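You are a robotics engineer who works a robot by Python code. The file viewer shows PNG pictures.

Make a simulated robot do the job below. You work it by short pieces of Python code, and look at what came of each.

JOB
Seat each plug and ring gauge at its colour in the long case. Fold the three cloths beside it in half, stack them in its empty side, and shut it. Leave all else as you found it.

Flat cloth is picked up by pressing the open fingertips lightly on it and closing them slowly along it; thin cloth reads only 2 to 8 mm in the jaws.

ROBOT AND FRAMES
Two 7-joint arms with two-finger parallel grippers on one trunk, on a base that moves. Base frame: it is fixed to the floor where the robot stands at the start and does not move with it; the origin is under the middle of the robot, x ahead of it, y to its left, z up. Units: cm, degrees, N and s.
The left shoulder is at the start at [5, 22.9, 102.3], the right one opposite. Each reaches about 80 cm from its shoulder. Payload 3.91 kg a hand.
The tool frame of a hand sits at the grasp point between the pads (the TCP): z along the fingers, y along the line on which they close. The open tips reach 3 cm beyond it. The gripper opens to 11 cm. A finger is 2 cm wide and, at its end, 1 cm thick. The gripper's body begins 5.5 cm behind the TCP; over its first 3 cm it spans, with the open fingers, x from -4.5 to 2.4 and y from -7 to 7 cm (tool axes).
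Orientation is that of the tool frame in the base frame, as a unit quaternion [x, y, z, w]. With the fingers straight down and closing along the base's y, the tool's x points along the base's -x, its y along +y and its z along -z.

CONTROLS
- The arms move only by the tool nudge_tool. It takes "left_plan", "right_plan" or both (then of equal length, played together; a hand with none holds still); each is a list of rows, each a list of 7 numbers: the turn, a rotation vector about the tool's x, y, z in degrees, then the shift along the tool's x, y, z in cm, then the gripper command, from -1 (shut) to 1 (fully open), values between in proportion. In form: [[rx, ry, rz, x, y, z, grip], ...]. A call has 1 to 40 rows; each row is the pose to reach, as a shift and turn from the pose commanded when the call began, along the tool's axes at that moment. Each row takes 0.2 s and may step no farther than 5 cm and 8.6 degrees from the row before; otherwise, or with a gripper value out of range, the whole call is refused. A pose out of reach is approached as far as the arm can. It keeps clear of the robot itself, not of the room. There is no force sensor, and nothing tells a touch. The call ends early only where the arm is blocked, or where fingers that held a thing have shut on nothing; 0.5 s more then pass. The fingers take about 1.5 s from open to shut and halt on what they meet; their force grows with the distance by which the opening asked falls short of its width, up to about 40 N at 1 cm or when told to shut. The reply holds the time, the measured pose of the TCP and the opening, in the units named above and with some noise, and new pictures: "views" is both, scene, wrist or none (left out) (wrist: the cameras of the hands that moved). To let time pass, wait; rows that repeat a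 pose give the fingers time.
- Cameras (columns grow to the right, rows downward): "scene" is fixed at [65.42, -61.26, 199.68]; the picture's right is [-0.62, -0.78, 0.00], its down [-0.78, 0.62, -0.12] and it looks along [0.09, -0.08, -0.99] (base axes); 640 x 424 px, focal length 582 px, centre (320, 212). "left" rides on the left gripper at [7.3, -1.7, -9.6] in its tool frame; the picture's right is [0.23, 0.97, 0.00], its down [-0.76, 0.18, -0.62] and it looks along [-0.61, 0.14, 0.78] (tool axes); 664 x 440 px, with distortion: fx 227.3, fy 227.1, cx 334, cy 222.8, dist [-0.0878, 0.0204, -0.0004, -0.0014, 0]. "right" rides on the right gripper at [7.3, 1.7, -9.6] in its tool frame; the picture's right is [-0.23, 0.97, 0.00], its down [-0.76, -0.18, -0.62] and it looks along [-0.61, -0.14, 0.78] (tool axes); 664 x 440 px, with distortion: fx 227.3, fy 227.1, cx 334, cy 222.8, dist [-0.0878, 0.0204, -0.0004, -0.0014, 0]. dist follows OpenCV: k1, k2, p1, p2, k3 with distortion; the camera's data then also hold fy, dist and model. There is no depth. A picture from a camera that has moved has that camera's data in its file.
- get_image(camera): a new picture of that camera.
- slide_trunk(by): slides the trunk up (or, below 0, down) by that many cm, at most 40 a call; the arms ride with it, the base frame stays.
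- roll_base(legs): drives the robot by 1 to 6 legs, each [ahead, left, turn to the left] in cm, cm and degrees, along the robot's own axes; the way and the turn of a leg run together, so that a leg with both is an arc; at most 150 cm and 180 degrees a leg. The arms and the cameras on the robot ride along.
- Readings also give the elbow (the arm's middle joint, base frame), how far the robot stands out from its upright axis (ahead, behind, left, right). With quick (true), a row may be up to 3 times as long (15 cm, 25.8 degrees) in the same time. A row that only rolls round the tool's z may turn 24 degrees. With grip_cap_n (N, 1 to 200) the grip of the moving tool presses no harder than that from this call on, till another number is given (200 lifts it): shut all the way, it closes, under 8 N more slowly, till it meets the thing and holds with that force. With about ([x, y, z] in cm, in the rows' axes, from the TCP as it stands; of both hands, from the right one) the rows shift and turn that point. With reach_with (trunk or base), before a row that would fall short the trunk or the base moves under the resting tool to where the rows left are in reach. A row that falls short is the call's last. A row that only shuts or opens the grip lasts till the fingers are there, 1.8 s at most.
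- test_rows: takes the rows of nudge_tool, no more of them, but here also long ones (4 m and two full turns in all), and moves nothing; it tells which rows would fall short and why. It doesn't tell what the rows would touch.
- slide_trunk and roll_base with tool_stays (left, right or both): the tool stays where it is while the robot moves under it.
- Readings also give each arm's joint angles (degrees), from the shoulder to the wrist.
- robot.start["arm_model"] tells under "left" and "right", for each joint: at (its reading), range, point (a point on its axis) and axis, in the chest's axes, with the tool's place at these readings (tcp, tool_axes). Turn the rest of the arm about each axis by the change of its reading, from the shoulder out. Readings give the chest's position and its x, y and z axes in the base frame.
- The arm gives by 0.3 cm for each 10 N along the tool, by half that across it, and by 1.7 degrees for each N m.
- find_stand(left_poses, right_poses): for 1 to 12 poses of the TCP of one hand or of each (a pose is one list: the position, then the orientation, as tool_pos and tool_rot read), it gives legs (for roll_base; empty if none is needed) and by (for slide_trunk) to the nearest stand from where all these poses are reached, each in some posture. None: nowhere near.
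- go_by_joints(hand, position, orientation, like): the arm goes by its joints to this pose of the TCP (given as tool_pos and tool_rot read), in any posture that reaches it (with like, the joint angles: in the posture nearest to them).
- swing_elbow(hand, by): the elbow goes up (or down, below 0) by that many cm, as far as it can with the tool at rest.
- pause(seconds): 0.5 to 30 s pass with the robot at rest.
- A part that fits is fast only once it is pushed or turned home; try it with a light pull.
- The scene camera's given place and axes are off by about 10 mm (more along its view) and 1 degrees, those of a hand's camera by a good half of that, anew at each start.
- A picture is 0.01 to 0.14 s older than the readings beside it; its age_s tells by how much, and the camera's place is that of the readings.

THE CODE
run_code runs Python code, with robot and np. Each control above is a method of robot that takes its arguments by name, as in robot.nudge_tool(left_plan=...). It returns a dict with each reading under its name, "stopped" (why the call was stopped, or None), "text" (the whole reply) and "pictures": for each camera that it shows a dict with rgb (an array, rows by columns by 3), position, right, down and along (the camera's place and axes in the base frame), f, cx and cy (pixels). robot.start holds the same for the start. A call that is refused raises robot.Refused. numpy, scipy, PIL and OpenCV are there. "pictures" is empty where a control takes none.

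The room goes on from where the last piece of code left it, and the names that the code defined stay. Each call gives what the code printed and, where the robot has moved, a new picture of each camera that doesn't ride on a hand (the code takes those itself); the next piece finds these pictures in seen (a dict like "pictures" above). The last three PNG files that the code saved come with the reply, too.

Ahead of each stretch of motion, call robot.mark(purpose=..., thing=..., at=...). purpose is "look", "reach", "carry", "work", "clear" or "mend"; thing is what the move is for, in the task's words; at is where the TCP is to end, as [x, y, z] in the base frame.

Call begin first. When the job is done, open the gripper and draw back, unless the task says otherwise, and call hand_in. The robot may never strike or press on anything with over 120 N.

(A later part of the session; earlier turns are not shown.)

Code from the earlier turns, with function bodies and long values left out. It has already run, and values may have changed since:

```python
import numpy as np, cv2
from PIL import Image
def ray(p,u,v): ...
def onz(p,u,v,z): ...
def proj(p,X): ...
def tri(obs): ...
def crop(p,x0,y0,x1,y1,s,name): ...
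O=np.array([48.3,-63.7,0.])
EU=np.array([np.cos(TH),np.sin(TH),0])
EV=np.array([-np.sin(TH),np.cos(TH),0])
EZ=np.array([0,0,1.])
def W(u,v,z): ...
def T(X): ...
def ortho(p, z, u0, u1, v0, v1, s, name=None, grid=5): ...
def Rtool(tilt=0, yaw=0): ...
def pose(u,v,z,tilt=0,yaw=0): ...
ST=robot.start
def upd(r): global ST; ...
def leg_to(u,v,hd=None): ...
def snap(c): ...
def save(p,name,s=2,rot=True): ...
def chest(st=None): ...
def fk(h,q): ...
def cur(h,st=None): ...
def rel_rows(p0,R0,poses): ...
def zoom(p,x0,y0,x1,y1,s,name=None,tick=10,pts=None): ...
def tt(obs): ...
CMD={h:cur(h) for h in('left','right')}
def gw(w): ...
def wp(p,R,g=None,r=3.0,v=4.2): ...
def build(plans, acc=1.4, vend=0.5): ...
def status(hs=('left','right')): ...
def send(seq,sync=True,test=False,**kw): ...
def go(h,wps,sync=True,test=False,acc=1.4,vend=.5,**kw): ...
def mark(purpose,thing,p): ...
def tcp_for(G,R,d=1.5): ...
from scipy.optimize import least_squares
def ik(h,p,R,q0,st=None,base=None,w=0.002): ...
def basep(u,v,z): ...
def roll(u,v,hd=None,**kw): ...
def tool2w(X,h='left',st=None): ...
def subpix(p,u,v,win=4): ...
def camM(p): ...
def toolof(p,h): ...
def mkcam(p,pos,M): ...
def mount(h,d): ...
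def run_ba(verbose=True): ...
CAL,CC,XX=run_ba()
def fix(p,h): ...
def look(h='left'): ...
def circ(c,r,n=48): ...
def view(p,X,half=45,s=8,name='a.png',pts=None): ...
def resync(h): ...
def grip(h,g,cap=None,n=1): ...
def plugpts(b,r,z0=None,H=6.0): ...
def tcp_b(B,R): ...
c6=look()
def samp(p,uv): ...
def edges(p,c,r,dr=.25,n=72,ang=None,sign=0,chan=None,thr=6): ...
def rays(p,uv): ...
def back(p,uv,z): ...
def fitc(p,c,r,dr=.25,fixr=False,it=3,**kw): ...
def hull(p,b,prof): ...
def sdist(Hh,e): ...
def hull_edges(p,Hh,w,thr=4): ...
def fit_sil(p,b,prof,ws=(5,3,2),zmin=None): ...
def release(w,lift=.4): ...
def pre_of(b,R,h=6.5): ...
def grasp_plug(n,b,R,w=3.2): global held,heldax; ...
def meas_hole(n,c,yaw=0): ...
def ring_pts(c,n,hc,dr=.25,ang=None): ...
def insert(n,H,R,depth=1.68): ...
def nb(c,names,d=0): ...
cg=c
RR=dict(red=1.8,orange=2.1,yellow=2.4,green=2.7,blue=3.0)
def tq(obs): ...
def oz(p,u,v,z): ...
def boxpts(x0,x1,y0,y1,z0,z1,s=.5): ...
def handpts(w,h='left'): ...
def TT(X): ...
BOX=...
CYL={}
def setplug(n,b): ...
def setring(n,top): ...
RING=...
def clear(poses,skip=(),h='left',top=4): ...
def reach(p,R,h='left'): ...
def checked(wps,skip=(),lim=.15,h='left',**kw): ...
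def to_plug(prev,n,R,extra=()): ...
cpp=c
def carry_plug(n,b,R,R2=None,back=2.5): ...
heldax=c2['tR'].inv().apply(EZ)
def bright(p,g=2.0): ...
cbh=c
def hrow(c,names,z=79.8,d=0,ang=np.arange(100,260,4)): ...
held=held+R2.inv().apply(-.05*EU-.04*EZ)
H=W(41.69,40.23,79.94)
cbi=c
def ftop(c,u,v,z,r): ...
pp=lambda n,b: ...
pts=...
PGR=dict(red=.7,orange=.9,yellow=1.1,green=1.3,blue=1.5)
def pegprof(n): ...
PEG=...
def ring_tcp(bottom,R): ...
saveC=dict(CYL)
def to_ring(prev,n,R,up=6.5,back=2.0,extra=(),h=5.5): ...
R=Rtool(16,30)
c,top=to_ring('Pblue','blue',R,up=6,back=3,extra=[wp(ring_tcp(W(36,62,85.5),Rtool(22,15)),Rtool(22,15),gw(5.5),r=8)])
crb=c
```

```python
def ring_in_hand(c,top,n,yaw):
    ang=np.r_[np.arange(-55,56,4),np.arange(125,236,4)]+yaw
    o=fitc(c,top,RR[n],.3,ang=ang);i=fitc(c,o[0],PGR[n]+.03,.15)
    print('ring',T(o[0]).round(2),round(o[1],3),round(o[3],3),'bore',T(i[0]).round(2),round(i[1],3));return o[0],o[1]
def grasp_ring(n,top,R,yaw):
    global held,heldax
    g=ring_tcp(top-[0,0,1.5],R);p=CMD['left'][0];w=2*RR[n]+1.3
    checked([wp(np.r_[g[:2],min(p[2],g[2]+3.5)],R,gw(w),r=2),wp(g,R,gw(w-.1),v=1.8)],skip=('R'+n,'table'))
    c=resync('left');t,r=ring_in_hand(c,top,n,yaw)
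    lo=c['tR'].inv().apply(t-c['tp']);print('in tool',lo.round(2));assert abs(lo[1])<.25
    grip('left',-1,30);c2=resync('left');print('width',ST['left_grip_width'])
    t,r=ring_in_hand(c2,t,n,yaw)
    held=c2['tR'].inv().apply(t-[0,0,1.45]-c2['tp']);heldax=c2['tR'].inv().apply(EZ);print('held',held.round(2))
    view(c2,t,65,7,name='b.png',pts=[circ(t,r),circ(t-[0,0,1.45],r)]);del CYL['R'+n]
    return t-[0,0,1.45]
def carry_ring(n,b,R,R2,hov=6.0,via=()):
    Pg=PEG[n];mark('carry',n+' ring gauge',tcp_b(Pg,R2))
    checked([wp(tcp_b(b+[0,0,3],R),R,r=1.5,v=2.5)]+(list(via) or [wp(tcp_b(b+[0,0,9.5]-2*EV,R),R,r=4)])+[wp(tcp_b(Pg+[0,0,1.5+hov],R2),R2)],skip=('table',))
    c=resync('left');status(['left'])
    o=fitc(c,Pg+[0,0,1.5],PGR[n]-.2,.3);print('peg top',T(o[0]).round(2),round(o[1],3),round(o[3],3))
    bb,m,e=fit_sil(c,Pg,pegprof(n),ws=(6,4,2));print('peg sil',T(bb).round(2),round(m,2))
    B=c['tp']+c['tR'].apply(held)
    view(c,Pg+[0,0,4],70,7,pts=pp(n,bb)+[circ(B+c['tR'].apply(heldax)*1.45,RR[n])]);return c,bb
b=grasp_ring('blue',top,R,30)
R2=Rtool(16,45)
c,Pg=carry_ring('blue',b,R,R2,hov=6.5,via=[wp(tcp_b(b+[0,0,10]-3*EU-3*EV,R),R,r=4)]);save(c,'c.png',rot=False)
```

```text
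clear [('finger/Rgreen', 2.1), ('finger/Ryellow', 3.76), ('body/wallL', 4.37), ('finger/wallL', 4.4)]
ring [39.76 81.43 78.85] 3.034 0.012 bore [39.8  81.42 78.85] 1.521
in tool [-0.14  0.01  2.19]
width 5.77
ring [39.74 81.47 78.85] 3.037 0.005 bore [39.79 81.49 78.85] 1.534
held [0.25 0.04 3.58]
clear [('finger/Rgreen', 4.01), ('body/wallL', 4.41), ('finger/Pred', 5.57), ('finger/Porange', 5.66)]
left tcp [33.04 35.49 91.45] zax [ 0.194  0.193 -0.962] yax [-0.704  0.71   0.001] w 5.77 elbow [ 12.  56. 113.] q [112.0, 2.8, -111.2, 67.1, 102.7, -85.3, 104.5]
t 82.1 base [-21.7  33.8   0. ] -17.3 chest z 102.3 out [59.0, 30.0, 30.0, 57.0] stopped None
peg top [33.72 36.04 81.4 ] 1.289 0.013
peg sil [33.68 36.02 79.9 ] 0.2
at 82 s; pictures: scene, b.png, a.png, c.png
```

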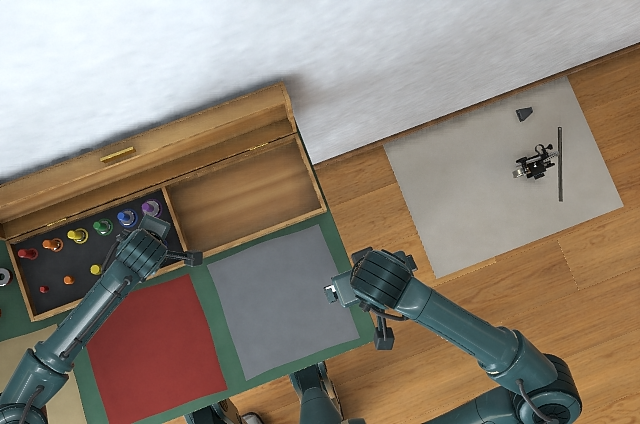

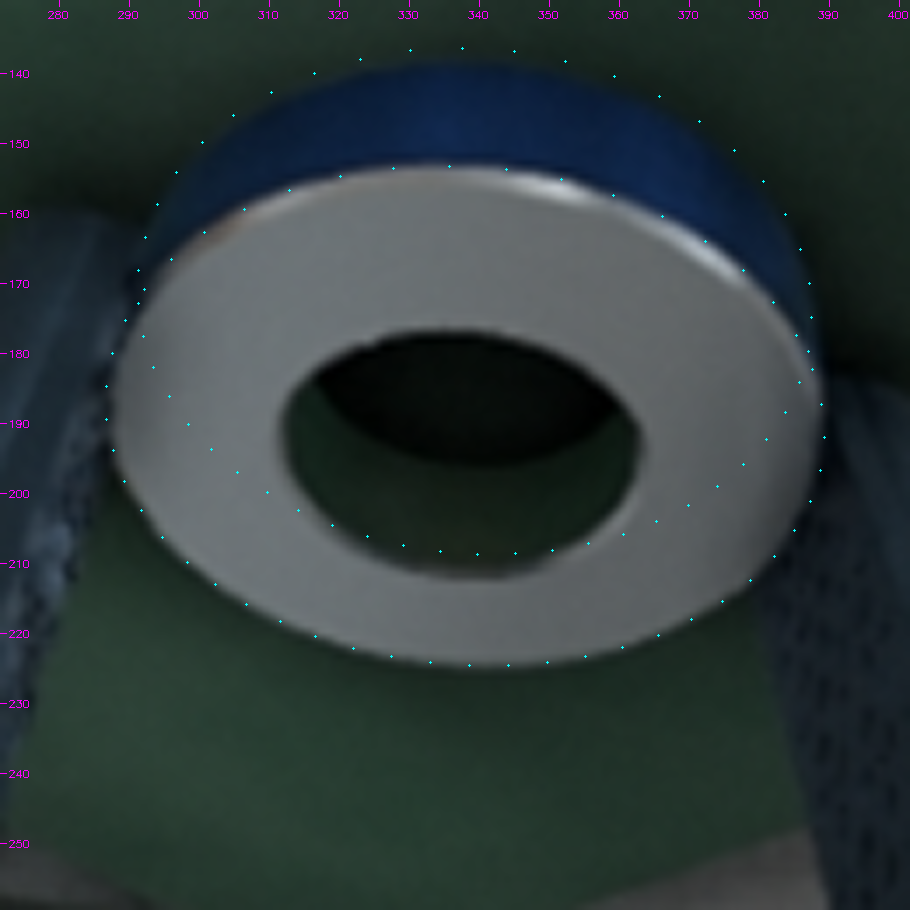

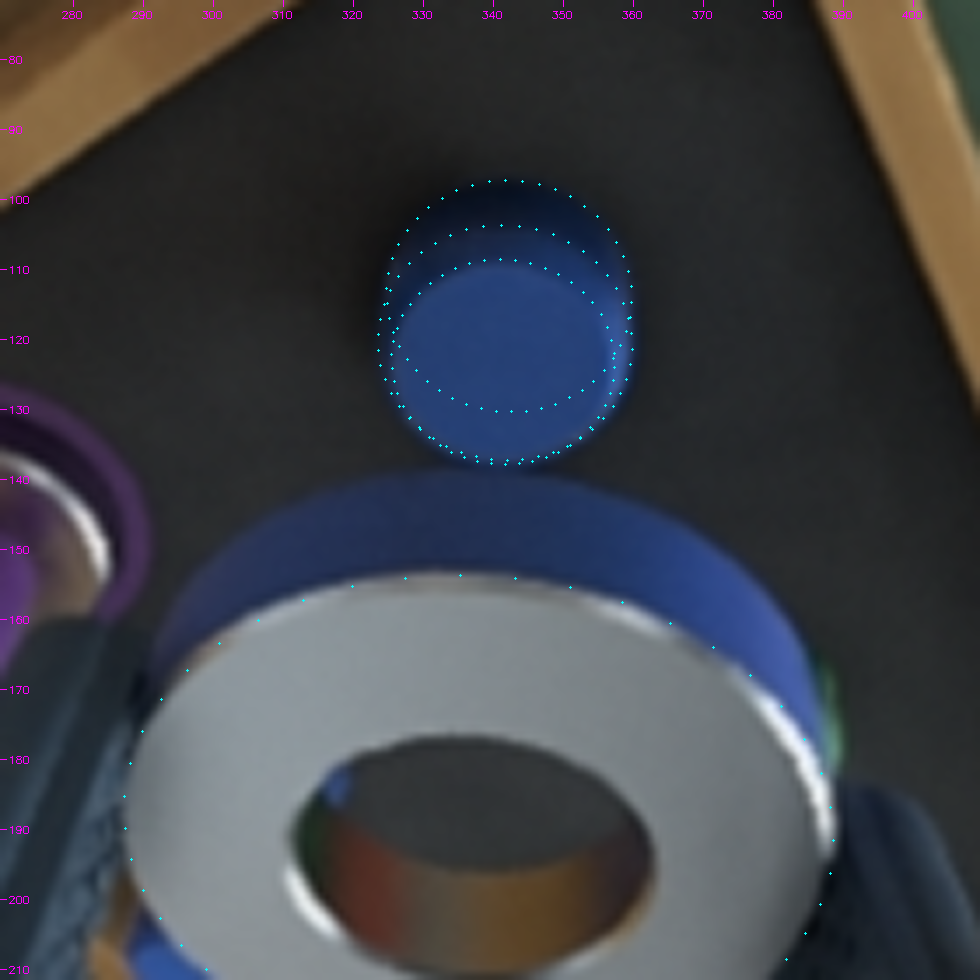

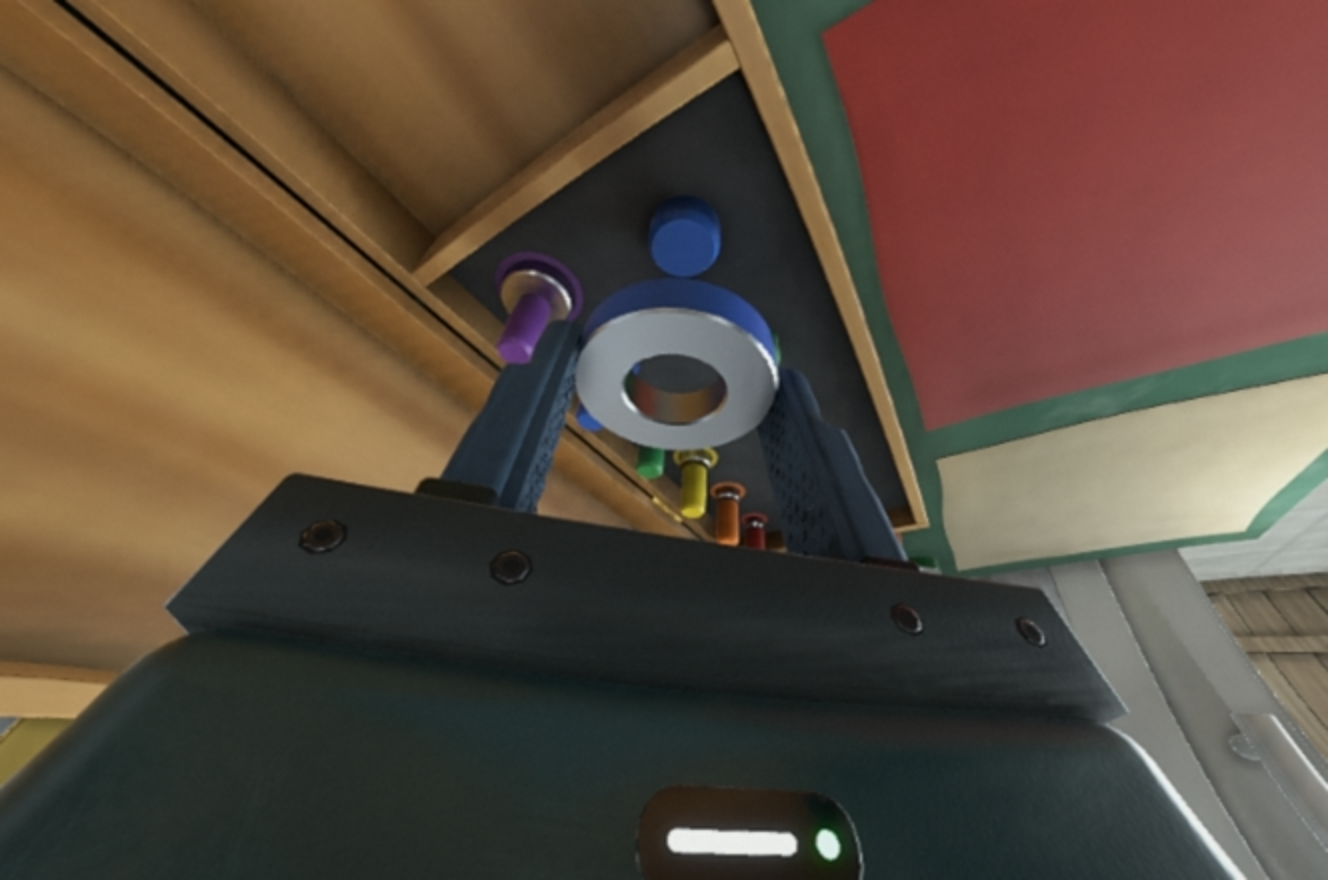

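```python
def fwd(y): return np.cos(np.radians(y))*EU+np.sin(np.radians(y))*EV
held=held+R2.inv().apply(-.13*fwd(45)+.14*EZ)
def seat_ring(n,Pg,R,press=.25):
    mark('work',n+' ring gauge',tcp_b(Pg,R))
    checked([wp(tcp_b(Pg+[0,0,3.5],R),R,v=2.5,r=1),wp(tcp_b(Pg+[0,0,1.8],R),R,v=1.2,r=.2),wp(tcp_b(Pg-[0,0,press],R),R,v=.55)],skip=('insert','G'+n),lim=.1,sync=False)
    c=look();B=c['tp']+c['tR'].apply(held);print('ring bottom rel peg foot',(T(B)-T(Pg)).round(2))
    view(c,Pg+[0,0,1],70,7,pts=[circ(B+c['tR'].apply(heldax)*1.45,RR[n]),circ(Pg+[0,0,1.5],PGR[n]-.2)]);return c
Pg=W(33.69,36.03,79.88)
c=seat_ring('blue',Pg,R2)
```

```text
clear [('finger/div', 1.81), ('finger/front', 1.93), ('finger/table', 2.34), ('finger/Ggreen', 3.85)]
  left off [-0.12 -0.2   0.52] 0.56
ring bottom rel peg foot [-0.1  -0.15  0.23]
at 85 s; pictures: scene, a.png
```

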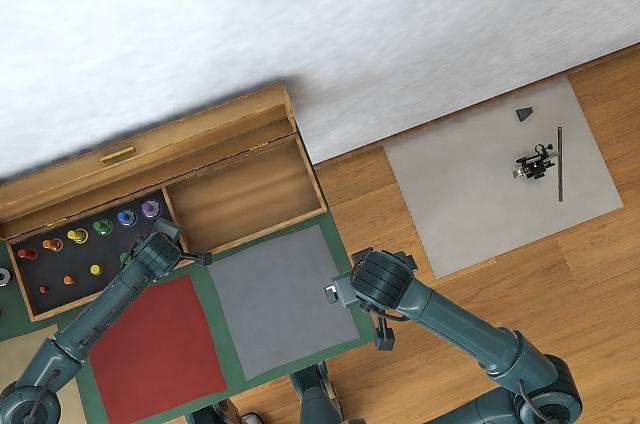

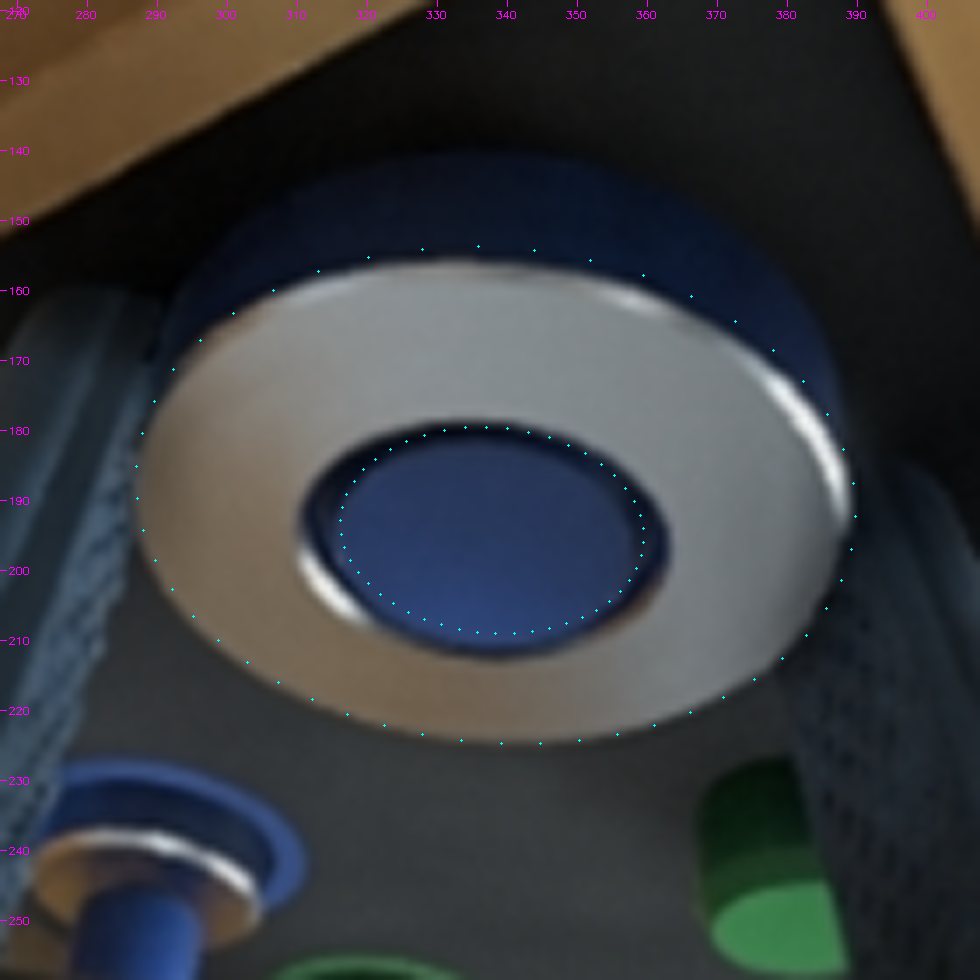

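```python
p,Rc=CMD['left']
send({'left':[(p-.11*EU-.16*EV,Rc,-1)]*2},sync=False)
c=look();B=c['tp']+c['tR'].apply(held);print((T(B)-T(Pg)).round(2))
a=view(c,Pg+[0,0,1],65,5,name=None)
mark('clear','blue ring gauge',CMD['left'][0]+[0,0,5])
release(6.7,lift=.35);c=look();print(ST['left_grip_width'])
b_=view(c,Pg+[0,0,1],65,5,name=None);Image.fromarray(np.hstack([a,b_])).save('a.png')
def level(c,n,Pg,yaw):
    # fit plane, centre of the ring's top rim with known radius
    e=edges(c,Pg+[0,0,1.42],RR[n],.3,ang=np.r_[np.arange(-60,61,3),np.arange(120,241,3)]+yaw);d=rays(c,e)
    def f(x):
        nrm=EZ+x[3]*fwd(yaw)+x[4]*fwd(yaw+90);X=c['position']+d*(((x[:3]-c['position'])@nrm)/(d@nrm))[:,None]
        return np.r_[np.linalg.norm(X-x[:3],axis=1)-RR[n],x[4]*5]
    s=least_squares(f,np.r_[Pg+[0,0,1.42],0,0],loss='cauchy',f_scale=.03);print('rim',T(s.x[:3]).round(2),'tilt',np.degrees(s.x[3]).round(1))
level(c,'blue',Pg,45)
```

```text
left off [-0.01 -0.04  0.52] 0.7
[-0.09 -0.15  0.23]
6.67
rim [33.63 35.86 81.47] tilt -0.8
at 86 s; pictures: scene, a.png
```

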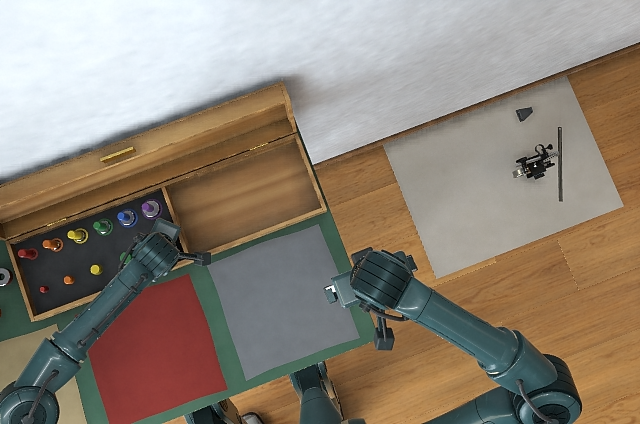

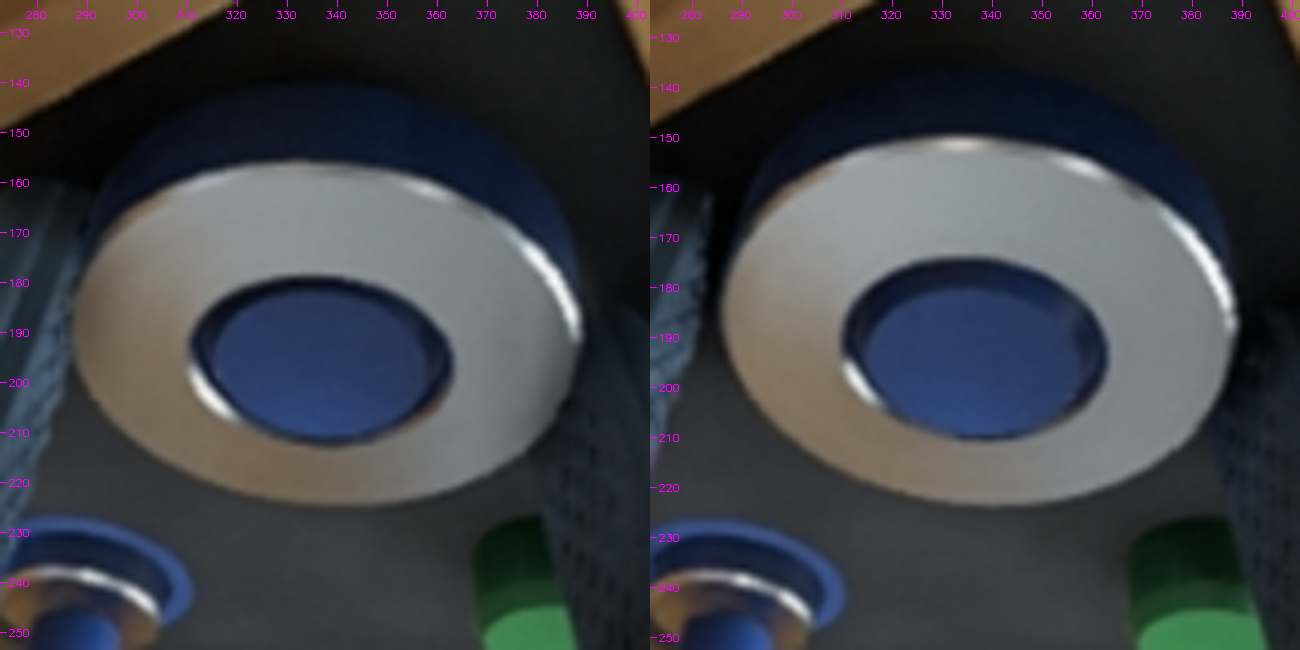

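```python
setring('blue',Pg+[0,0,1.45])
for n in('green','yellow'):
    o=fitc(crb,RING[n],RR[n],.5);print(n,T(o[0]).round(2),round(o[1],2),len(o[2]))
    if n=='green': RING[n]=o[0];setring(n,o[0])
R=Rtool(16,45)
c,top=to_ring('Rblue','green',R,up=6,back=0,extra=[wp(ring_tcp(W(32.5,58,85.5),R),R,gw(6.8),r=8)]);crg=c
```

```text
green [30.96 83.58 78.85] 2.73 72
yellow [46.25 72.67 78.85] 2.37 72
clear [('finger/div', 0.73), ('finger/front', 0.9), ('finger/Gblue', 1.77), ('finger/insert', 1.78)]
left tcp [30.38 83.09 86.4 ] zax [ 0.196  0.197 -0.961] yax [-0.707  0.707  0.001] w 6.67 elbow [ -3.  84. 108.] q [114.3, 64.0, -120.7, 79.3, 88.0, -75.2, 59.4]
t 89.6 base [-21.7  33.8   0. ] -17.3 chest z 102.26 out [57.0, 30.0, 56.0, 57.0] stopped None
ring [31.   83.48 78.85] 2.716 72 0.011
at 90 s; pictures: scene, a.png
```

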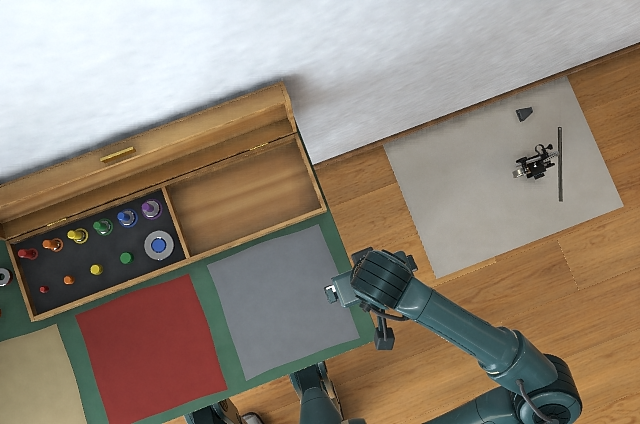

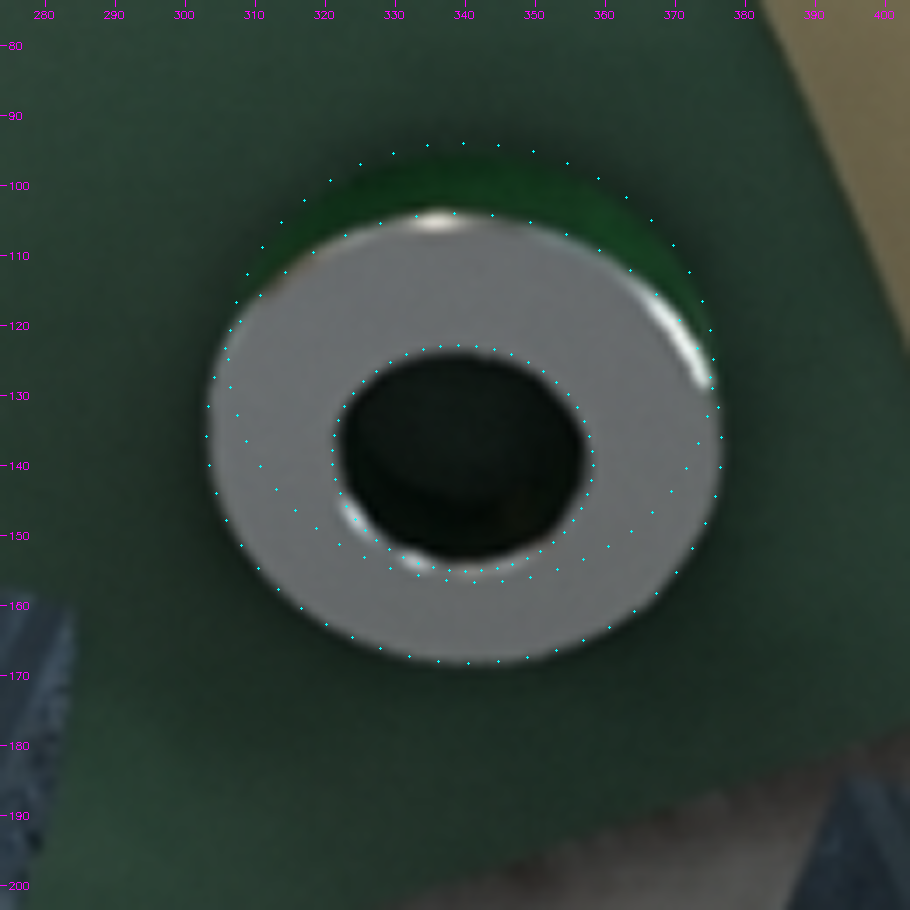

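```python
b=grasp_ring('green',top,R,45)
PEG['green']=W(33.78,43.13,79.88)
c,Pg=carry_ring('green',b,R,R,hov=5.8,via=[wp(tcp_b(b+[0,0,9.5]-3*EV+1*EU,R),R,r=4)]);cpg=c
```

```text
clear [('finger/Rorange', 3.06), ('body/wallL', 3.14), ('finger/wallL', 3.23), ('wrist/wallL', 5.62)]
ring [31.08 83.54 78.85] 2.742 0.012 bore [31.1  83.51 78.85] 1.296
in tool [-0.15  0.07  2.23]
width 5.34
ring [31.04 83.57 78.85] 2.74 0.014 bore [31.05 83.55 78.85] 1.292
held [0.21 0.04 3.6 ]
clear [('body/wallL', 3.2), ('finger/wallL', 5.15), ('finger/Rorange', 5.48), ('wrist/wallL', 5.68)]
  left off [-2.89 40.34 -9.23] 0.27
!! time: 92.5
left_tool_pos: [101.94, 6.4, 81.47]
left_tool_rot: [-0.236, 0.962, 0.035, 0.134]
left_grip_width: 5.34
left_joint angles: [108.4, 63.7, -121.5, 79.5, 86.6, -68.9, 61.2]
left_elbow: [70.9, 16.7, 106.13]
right_tool_pos: [60.31, -67.56, 106.89]
right_tool_rot: [0.15, 0.989, -0.001, -0.004]
right_grip_width: 10.99
right_joint angles: [161.5, 62.7, -131.3, 107.2, -55.8, 106.5, -142.0]
right_elbow: [33.21, -76.01, 116.6]
left joints allow a turn about the tool's z of: [230.0, -110.0]
trunk travel left (down, up): [-24.2, 26.1]
robot x, y, heading: [37.61, -24.91, -17.3]
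stands out: [57.0, 30.0, 56.0, 57.0]
chest position: [37.21, -25.26, 102.27]
chest axes: [[0.9554, -0.2952, 0.0001], [0.2952, 0.9554, 0.0013], [-0.0005, -0.0012, 1.0]]
stopped in row 3 (left hand): the arm was blocked; the commanded pose is now the measured one
left tcp [30.37 82.88 81.47] zax [ 0.191  0.196 -0.962] yax [-0.706  0.708  0.004] w 5.34 elbow [ -2.  83. 106.] q [108.4, 63.7, -121.5, 79.5, 86.6, -68.9, 61.2]
t 92.5 base [-21.7  33.9   0. ] -17.3 chest z 102.27 out [57.0, 30.0, 56.0, 57.0] stopped stopped in row 3 (left hand): the arm was blocked; the commanded pose is now the measured one
Traceback (most recent call last):
  File "code48", line 4, in <module>
    c,Pg=carry_ring('green',b,R,R,hov=5.8,via=[wp(tcp_b(b+[0,0,9.5]-3*EV+1*EU,R),R,r=4)]);cpg=c
         ~~~~~~~~~~^^^^^^^^^^^^^^^^^^^^^^^^^^^^^^^^^^^^^^^^^^^^^^^^^^^^^^^^^^^^^^^^^^^^^^
  File "code44", line 21, in carry_ring
    o=fitc(c,Pg+[0,0,1.5],PGR[n]-.2,.3);print('peg top',T(o[0]).round(2),round(o[1],3),round(o[3],3))
                                                          ~^^^
TypeError: 'NoneType' object is not subscriptable
at 92 s; pictures: scene, b.png
```

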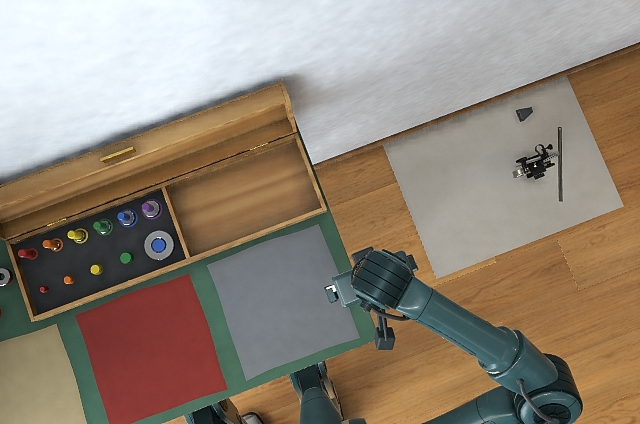

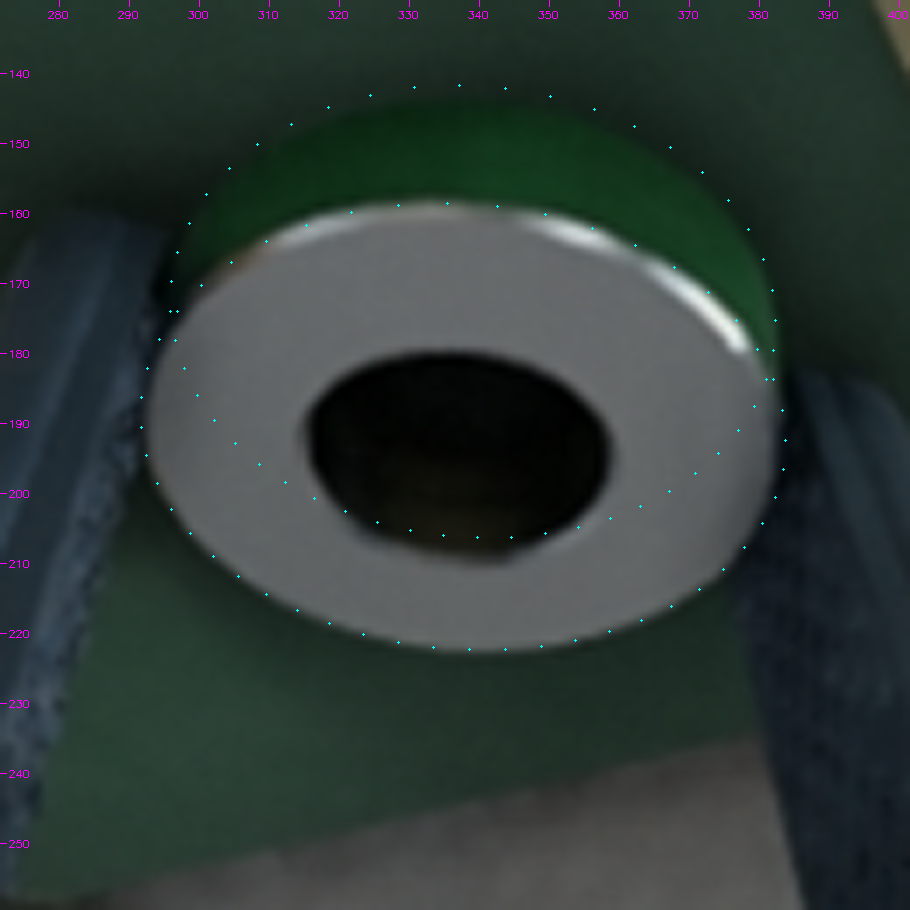

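```python
cblk=look();save(cblk,'a.png',rot=False)
def wallview(p,v,u0,u1,z0,z1,s):
    us=u0+(np.arange(int((u1-u0)*s))+.5)/s;zs=z1-(np.arange(int((z1-z0)*s))+.5)/s
    U,Z=np.meshgrid(us,zs);X=(O+U[...,None]*EU+v*EV+Z[...,None]*EZ).reshape(-1,3)-p['position']
    c=np.stack([X@p['right'],X@p['down'],X@p['along']],1);bad=c[:,2]<.1
    x=c[:,0]/np.maximum(c[:,2],.1);y=c[:,1]/np.maximum(c[:,2],.1);k1,k2,p1,p2,_=p['dist'];r2=x*x+y*y;f=1+k1*r2+k2*r2*r2
    x,y=x*f+2*p1*x*y+p2*(r2+2*x*x),y*f+p1*(r2+2*y*y)+2*p2*x*y
    mx=x*p['f']+p['cx'];my=y*p['fy']+p['cy'];mx[bad]=-10
    im=cv2.remap(np.ascontiguousarray(p['rgb']),mx.reshape(U.shape).astype('f4'),my.reshape(U.shape).astype('f4'),cv2.INTER_CUBIC)
    for u in range(u0,u1,10): cv2.putText(im,str(u),(int((u-u0)*s),12),0,.4,(255,0,255),1);cv2.line(im,(int((u-u0)*s),0),(int((u-u0)*s),20),(255,0,255))
    for z in range(z0,z1,10): cv2.putText(im,str(z),(0,int((z1-z)*s)),0,.4,(255,0,255),1)
    return im
ims=[wallview(p,88.8,-30,40,70,140,6) for p in(CC['L0'],CC['L1'],CC['L2'],CC['L3'],CC['R0'],look('right'))]
Image.fromarray(np.vstack([np.hstack(ims[:3]),np.hstack(ims[3:])])).save('b.png')
print(tq([(CC['L1'],1232,297),(CC['L2'],1240,410),(CC['R0'],1212,615)]))
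```

```text
(array([ 9.83, 88.53, 92.15]), [0.18, 0.21, 0.1])
at 92 s; pictures: a.png, b.png
```

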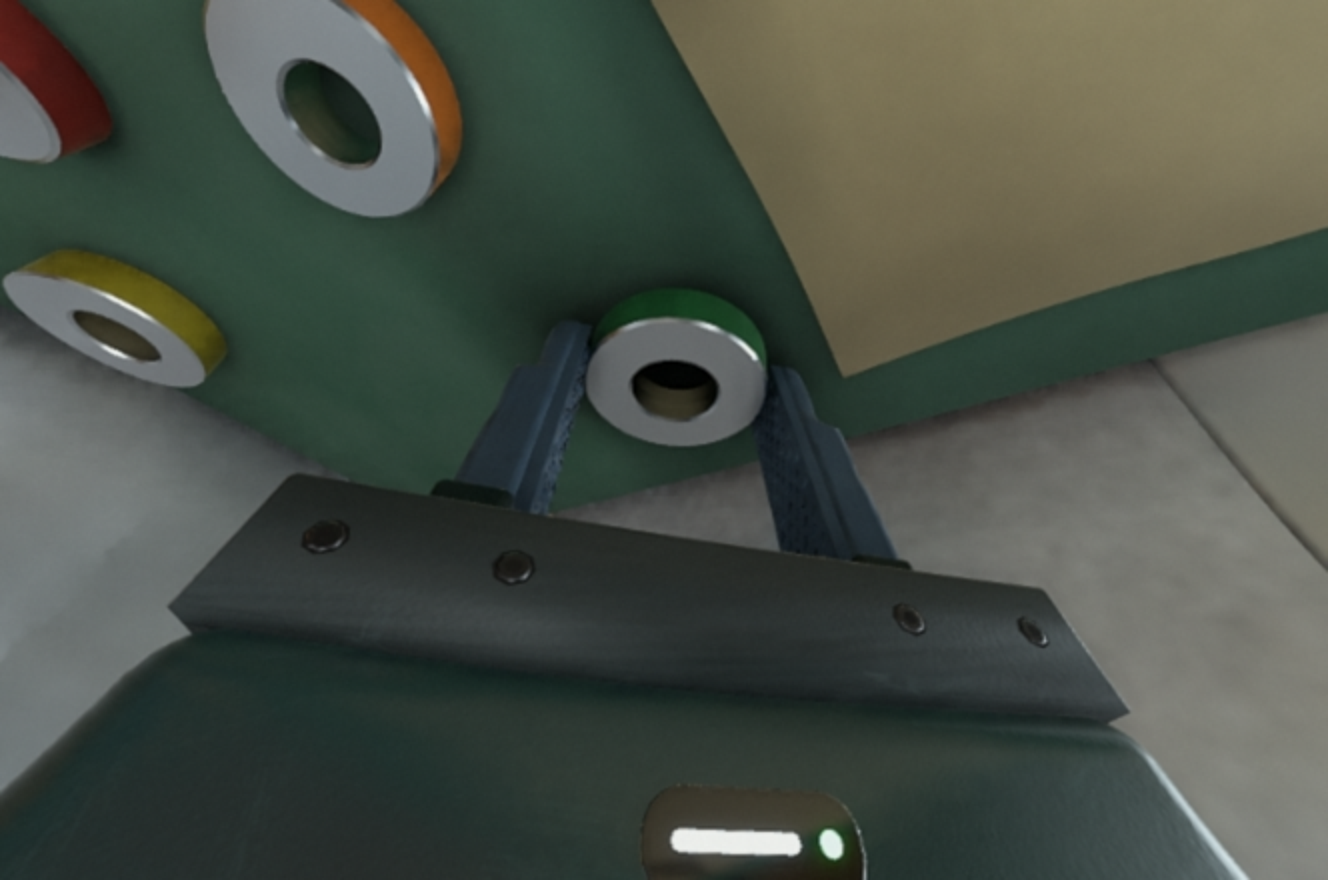

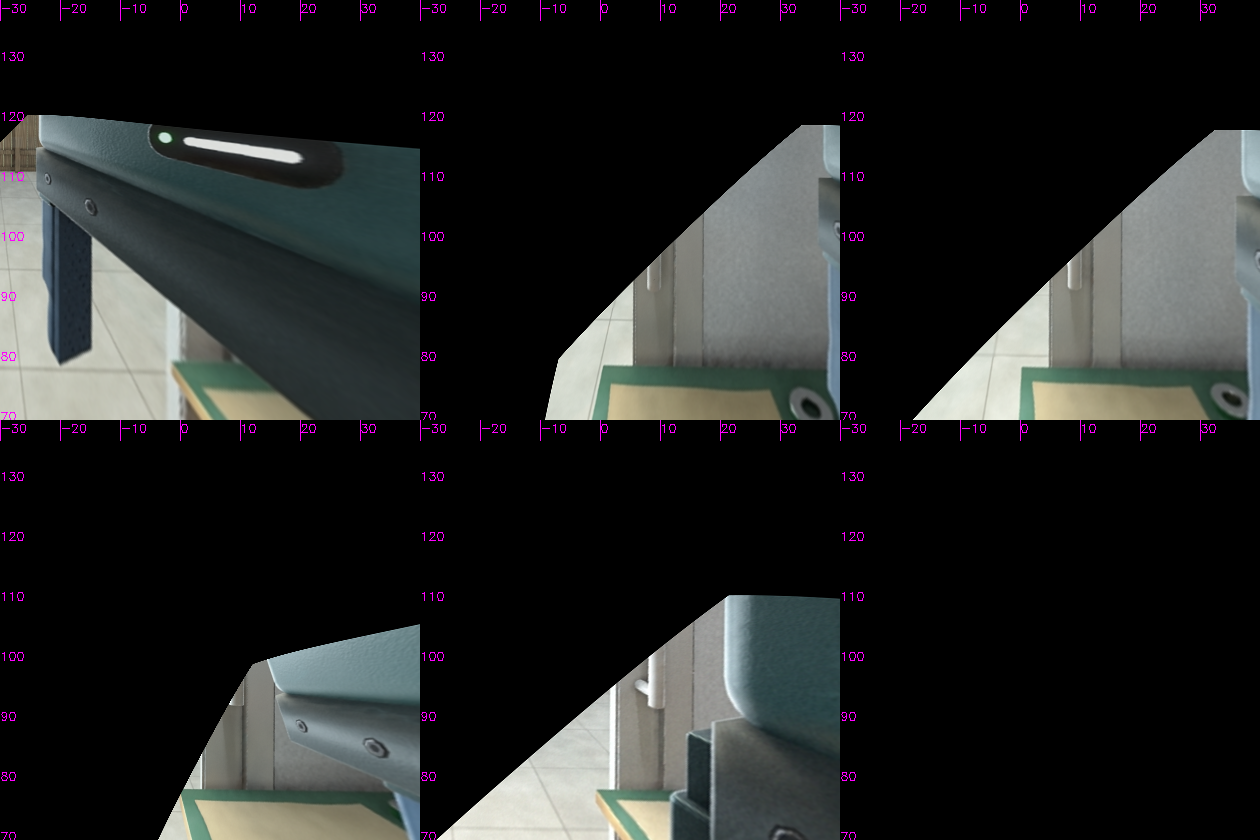

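```python
BOX['handle']=(7.7,10.5,87.3,95,91,135)
c=resync('left');B=c['tp']+c['tR'].apply(held);print(T(B).round(2))
t,r=ring_in_hand(c,B+[0,0,1.45],'green',45);print(c['tR'].inv().apply(t-[0,0,1.45]-c['tp']).round(2),held.round(2))
def peg_look(n):
    Pg=PEG[n];c=resync('left');status(['left'])
    o=fitc(c,Pg+[0,0,1.55],PGR[n]-.2,.3);print('peg top',T(o[0]).round(2),round(o[1],3),round(o[3],3))
    bb,m,e=fit_sil(c,Pg,pegprof(n),ws=(6,4,2));print('peg sil',T(bb).round(2),round(m,2))
    B=c['tp']+c['tR'].apply(held)
    view(c,Pg+[0,0,4],70,7,pts=pp(n,bb)+[circ(B+c['tR'].apply(heldax)*1.45,RR[n])]);return c,bb
mark('mend','green ring gauge',tcp_b(B-8*EV+[0,0,6],R))
r=checked([wp(tcp_b(B-3.5*EV+[0,0,2.2],R),R,r=1.5,v=1.5),wp(tcp_b(B-11*EV+1*EU+[0,0,7.5],R),R,r=4,v=3),wp(tcp_b(PEG['green']+[0,0,7.3],R),R)],skip=('table',))
if r['stopped'] is None: cpg,Pg=peg_look('green')
```

```text
[30.89 83.51 77.9 ]
ring [30.9  83.51 79.35] 2.737 0.015 bore [30.92 83.5  79.35] 1.3
[0.21 0.05 3.61] [0.21 0.04 3.6 ]
clear [('finger/Rorange', 2.73), ('body/wallL', 4.32), ('finger/leftw', 4.56), ('finger/front', 5.05)]
left tcp [33.28 42.58 90.87] zax [ 0.197  0.191 -0.962] yax [-0.708  0.706 -0.005] w 5.34 elbow [ 12.  63. 112.] q [111.1, 15.3, -109.4, 76.9, 97.4, -85.3, 103.2]
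t 96.1 base [-21.7  33.8   0. ] -17.3 chest z 102.17 out [60.0, 30.0, 36.0, 57.0] stopped None
peg top [33.7  43.12 81.43] 1.085 0.011
peg sil [33.7  43.13 79.88] 0.11
at 96 s; pictures: scene, a.png
```

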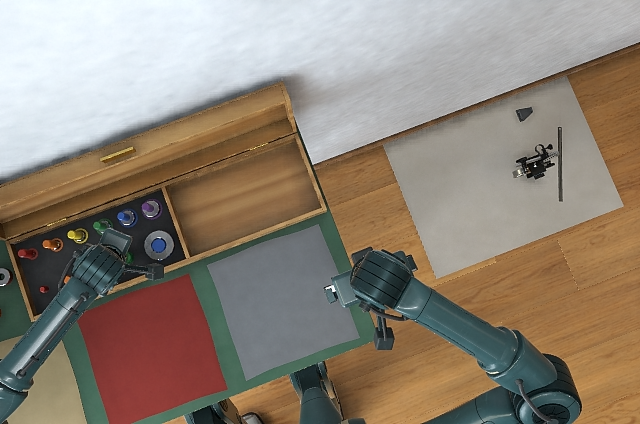

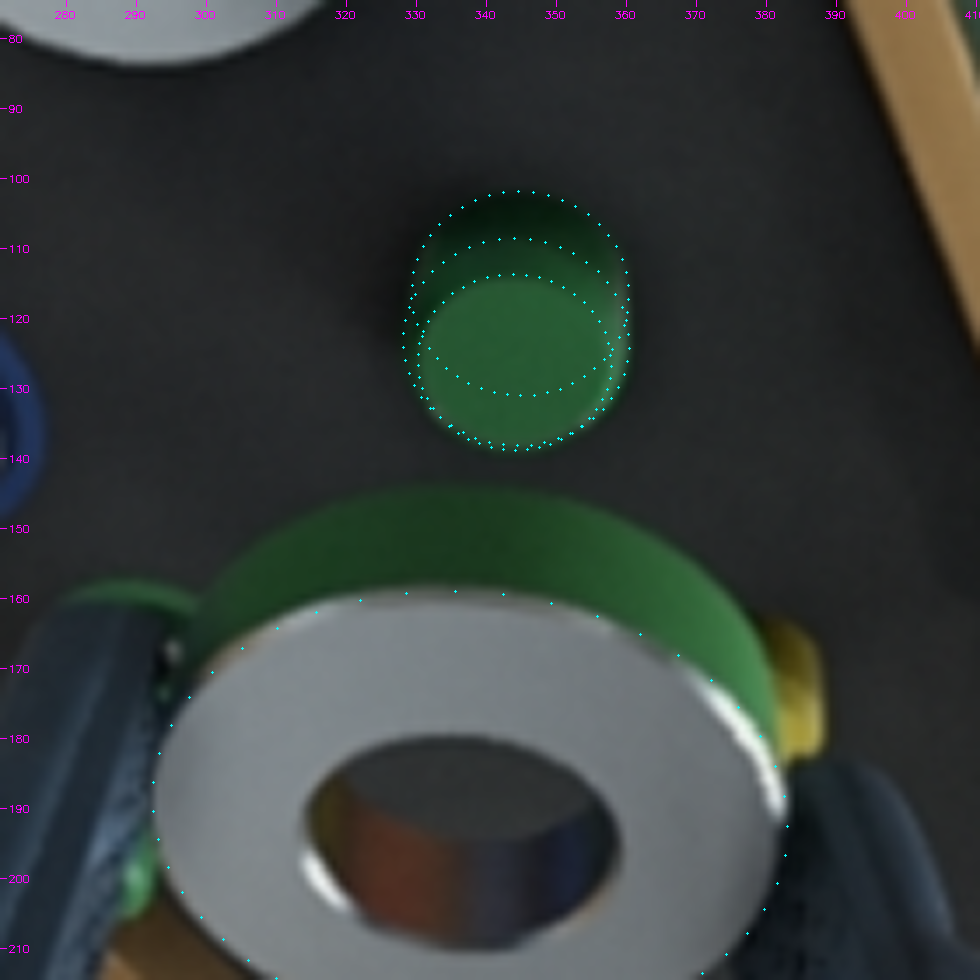

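```python
Pg=W(33.70,43.13,79.92)-.08*fwd(45)
c=seat_ring('green',Pg,R,press=.2)
a=view(c,Pg+[0,0,1],65,5,name=None)
```

```text
clear [('finger/Rblue', 1.55), ('finger/front', 1.85), ('finger/table', 2.58), ('finger/Gblue', 2.8)]
ring bottom rel peg foot [0.04 0.02 0.  ]
at 98 s; pictures: scene, a.png
```

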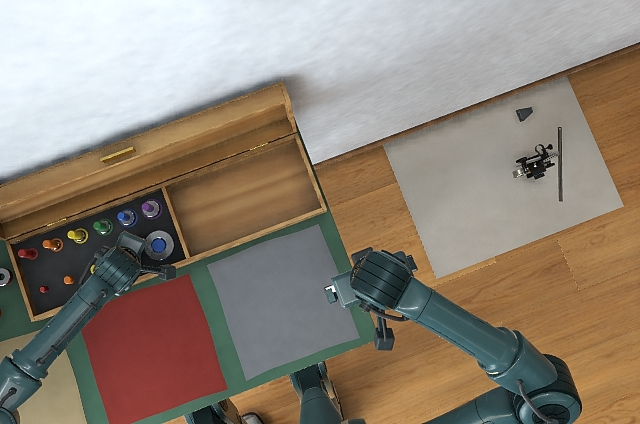

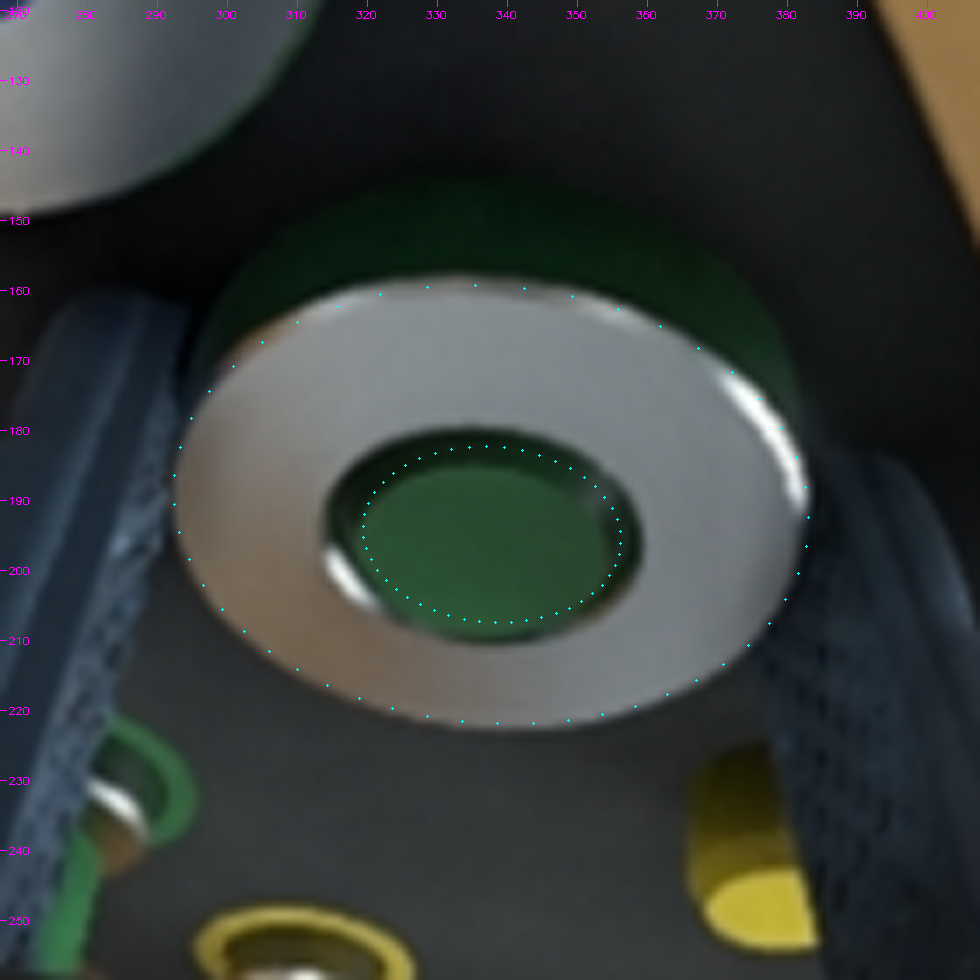

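```python
setring('green',Pg+[0,0,1.45])
for t,y in[(20,45),(20,50),(20,55),(22,50)]:
    Rq=Rtool(t,y);g2=ring_tcp(PEG['yellow'],Rq);print(t,y,clear([(g2+[0,0,z],Rq,gw(5.5)) for z in(0,2,6)],skip=('insert',),top=3),reach(ring_tcp(RING['yellow']+[0,0,4],Rtool(t,5)),Rtool(t,5)))
mark('clear','green ring gauge',CMD['left'][0]+[0,0,5]);release(6.1,lift=.2)
R=Rtool(21,5);RING['yellow']=W(46.35,72.65,78.85)
c,top=to_ring('Rgreen','yellow',R,up=7,back=0,extra=[wp(ring_tcp(W(37,64,86.5),Rtool(20,20)),Rtool(20,20),gw(6.2),r=6)]);cry=c
```

```text
20 45 [('finger/front', 0.76), ('finger/Rgreen', 0.89), ('finger/Gyellow', 1.65)] 58.3
20 50 [('finger/front', 0.7), ('finger/Rgreen', 1.18), ('finger/Gyellow', 1.65)] 58.3
20 55 [('finger/front', 0.67), ('finger/Rgreen', 1.45), ('finger/Gyellow', 1.65)] 58.3
22 50 [('finger/front', 0.64), ('finger/Rgreen', 1.13), ('finger/Gyellow', 1.65)] 57.6
clear [('body/lidL', 0.23), ('finger/lidL', 0.25), ('finger/front', 1.06), ('finger/Rblue', 1.18)]
left tcp [45.49 72.58 86.33] zax [ 0.353  0.028 -0.935] yax [-0.087  0.996 -0.003] w 6.15 elbow [  9.  73. 105.] q [98.2, 36.5, -106.3, 44.1, 98.6, -66.4, 12.2]
t 102.0 base [-21.7  33.8   0. ] -17.3 chest z 102.18 out [70.0, 30.0, 46.0, 57.0] stopped None
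ring [46.41 72.71 78.85] 2.387 72 0.011
at 102 s; pictures: scene, a.png
```

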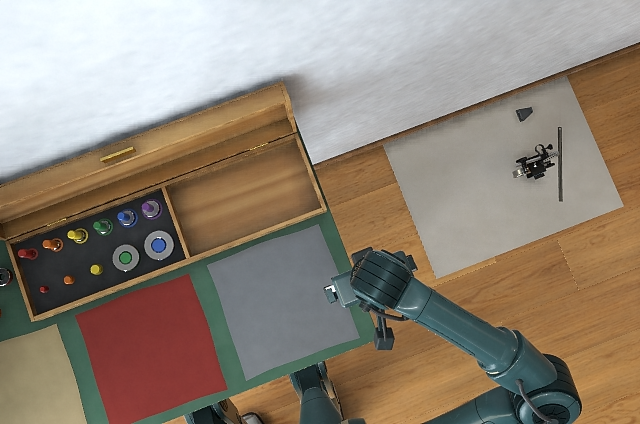

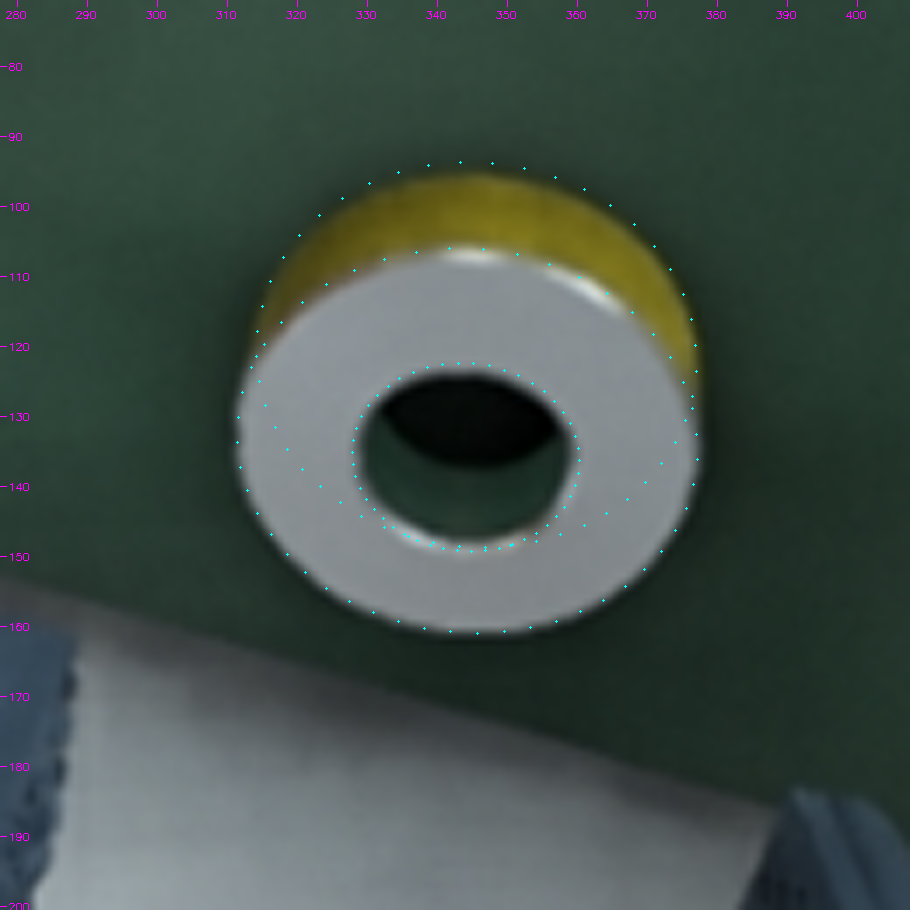

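```python
def carry_ring(n,b,R,R2,hov,via):
    Pg=PEG[n];mark('carry',n+' ring gauge',tcp_b(Pg,R2))
    r=checked([wp(tcp_b(b+[0,0,3],R),R,r=1.5,v=2.5)]+list(via)+[wp(tcp_b(Pg+[0,0,1.5+hov],R2),R2)],skip=('table',),lim=.5)
    assert r['stopped'] is None
    return peg_look(n)
b=grasp_ring('yellow',top,R,5)
PEG['yellow']=W(33.72,49.6,79.85);R2=Rtool(21,50);Rm=Rtool(21,15)
c,Pg=carry_ring('yellow',b,R,R2,5.0,via=[wp(tcp_b(W(38.5,71,86),Rm),Rm,r=5)]);cpy=c
```

```text
clear [('body/lidL', 2.43), ('finger/leftw', 3.17), ('body/lidtop', 3.18), ('finger/lidL', 3.3)]
ring [46.5  72.71 78.85] 2.413 0.012 bore [46.58 72.71 78.85] 1.145
in tool [-0.14 -0.03  2.18]
width 4.73
ring [46.5  72.9  78.85] 2.413 0.017 bore [46.56 72.88 78.85] 1.123
held [0.36 0.04 3.55]
clear [('body/lidL', 2.45), ('finger/Pred', 3.67), ('body/wallB', 3.69), ('body/lidtop', 3.83)]
left tcp [33.11 48.81 89.82] zax [ 0.227  0.273 -0.935] yax [-0.764  0.645  0.003] w 4.73 elbow [ 10.  67. 112.] q [111.9, 22.9, -112.4, 84.2, 91.6, -85.5, 107.7]
t 107.2 base [-21.7  33.8   0. ] -17.3 chest z 102.16 out [60.0, 30.0, 40.0, 57.0] stopped None
peg top [33.72 49.67 81.4 ] 0.885 0.008
peg sil [33.71 49.67 79.85] 0.15
at 107 s; pictures: scene, b.png, a.png
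```

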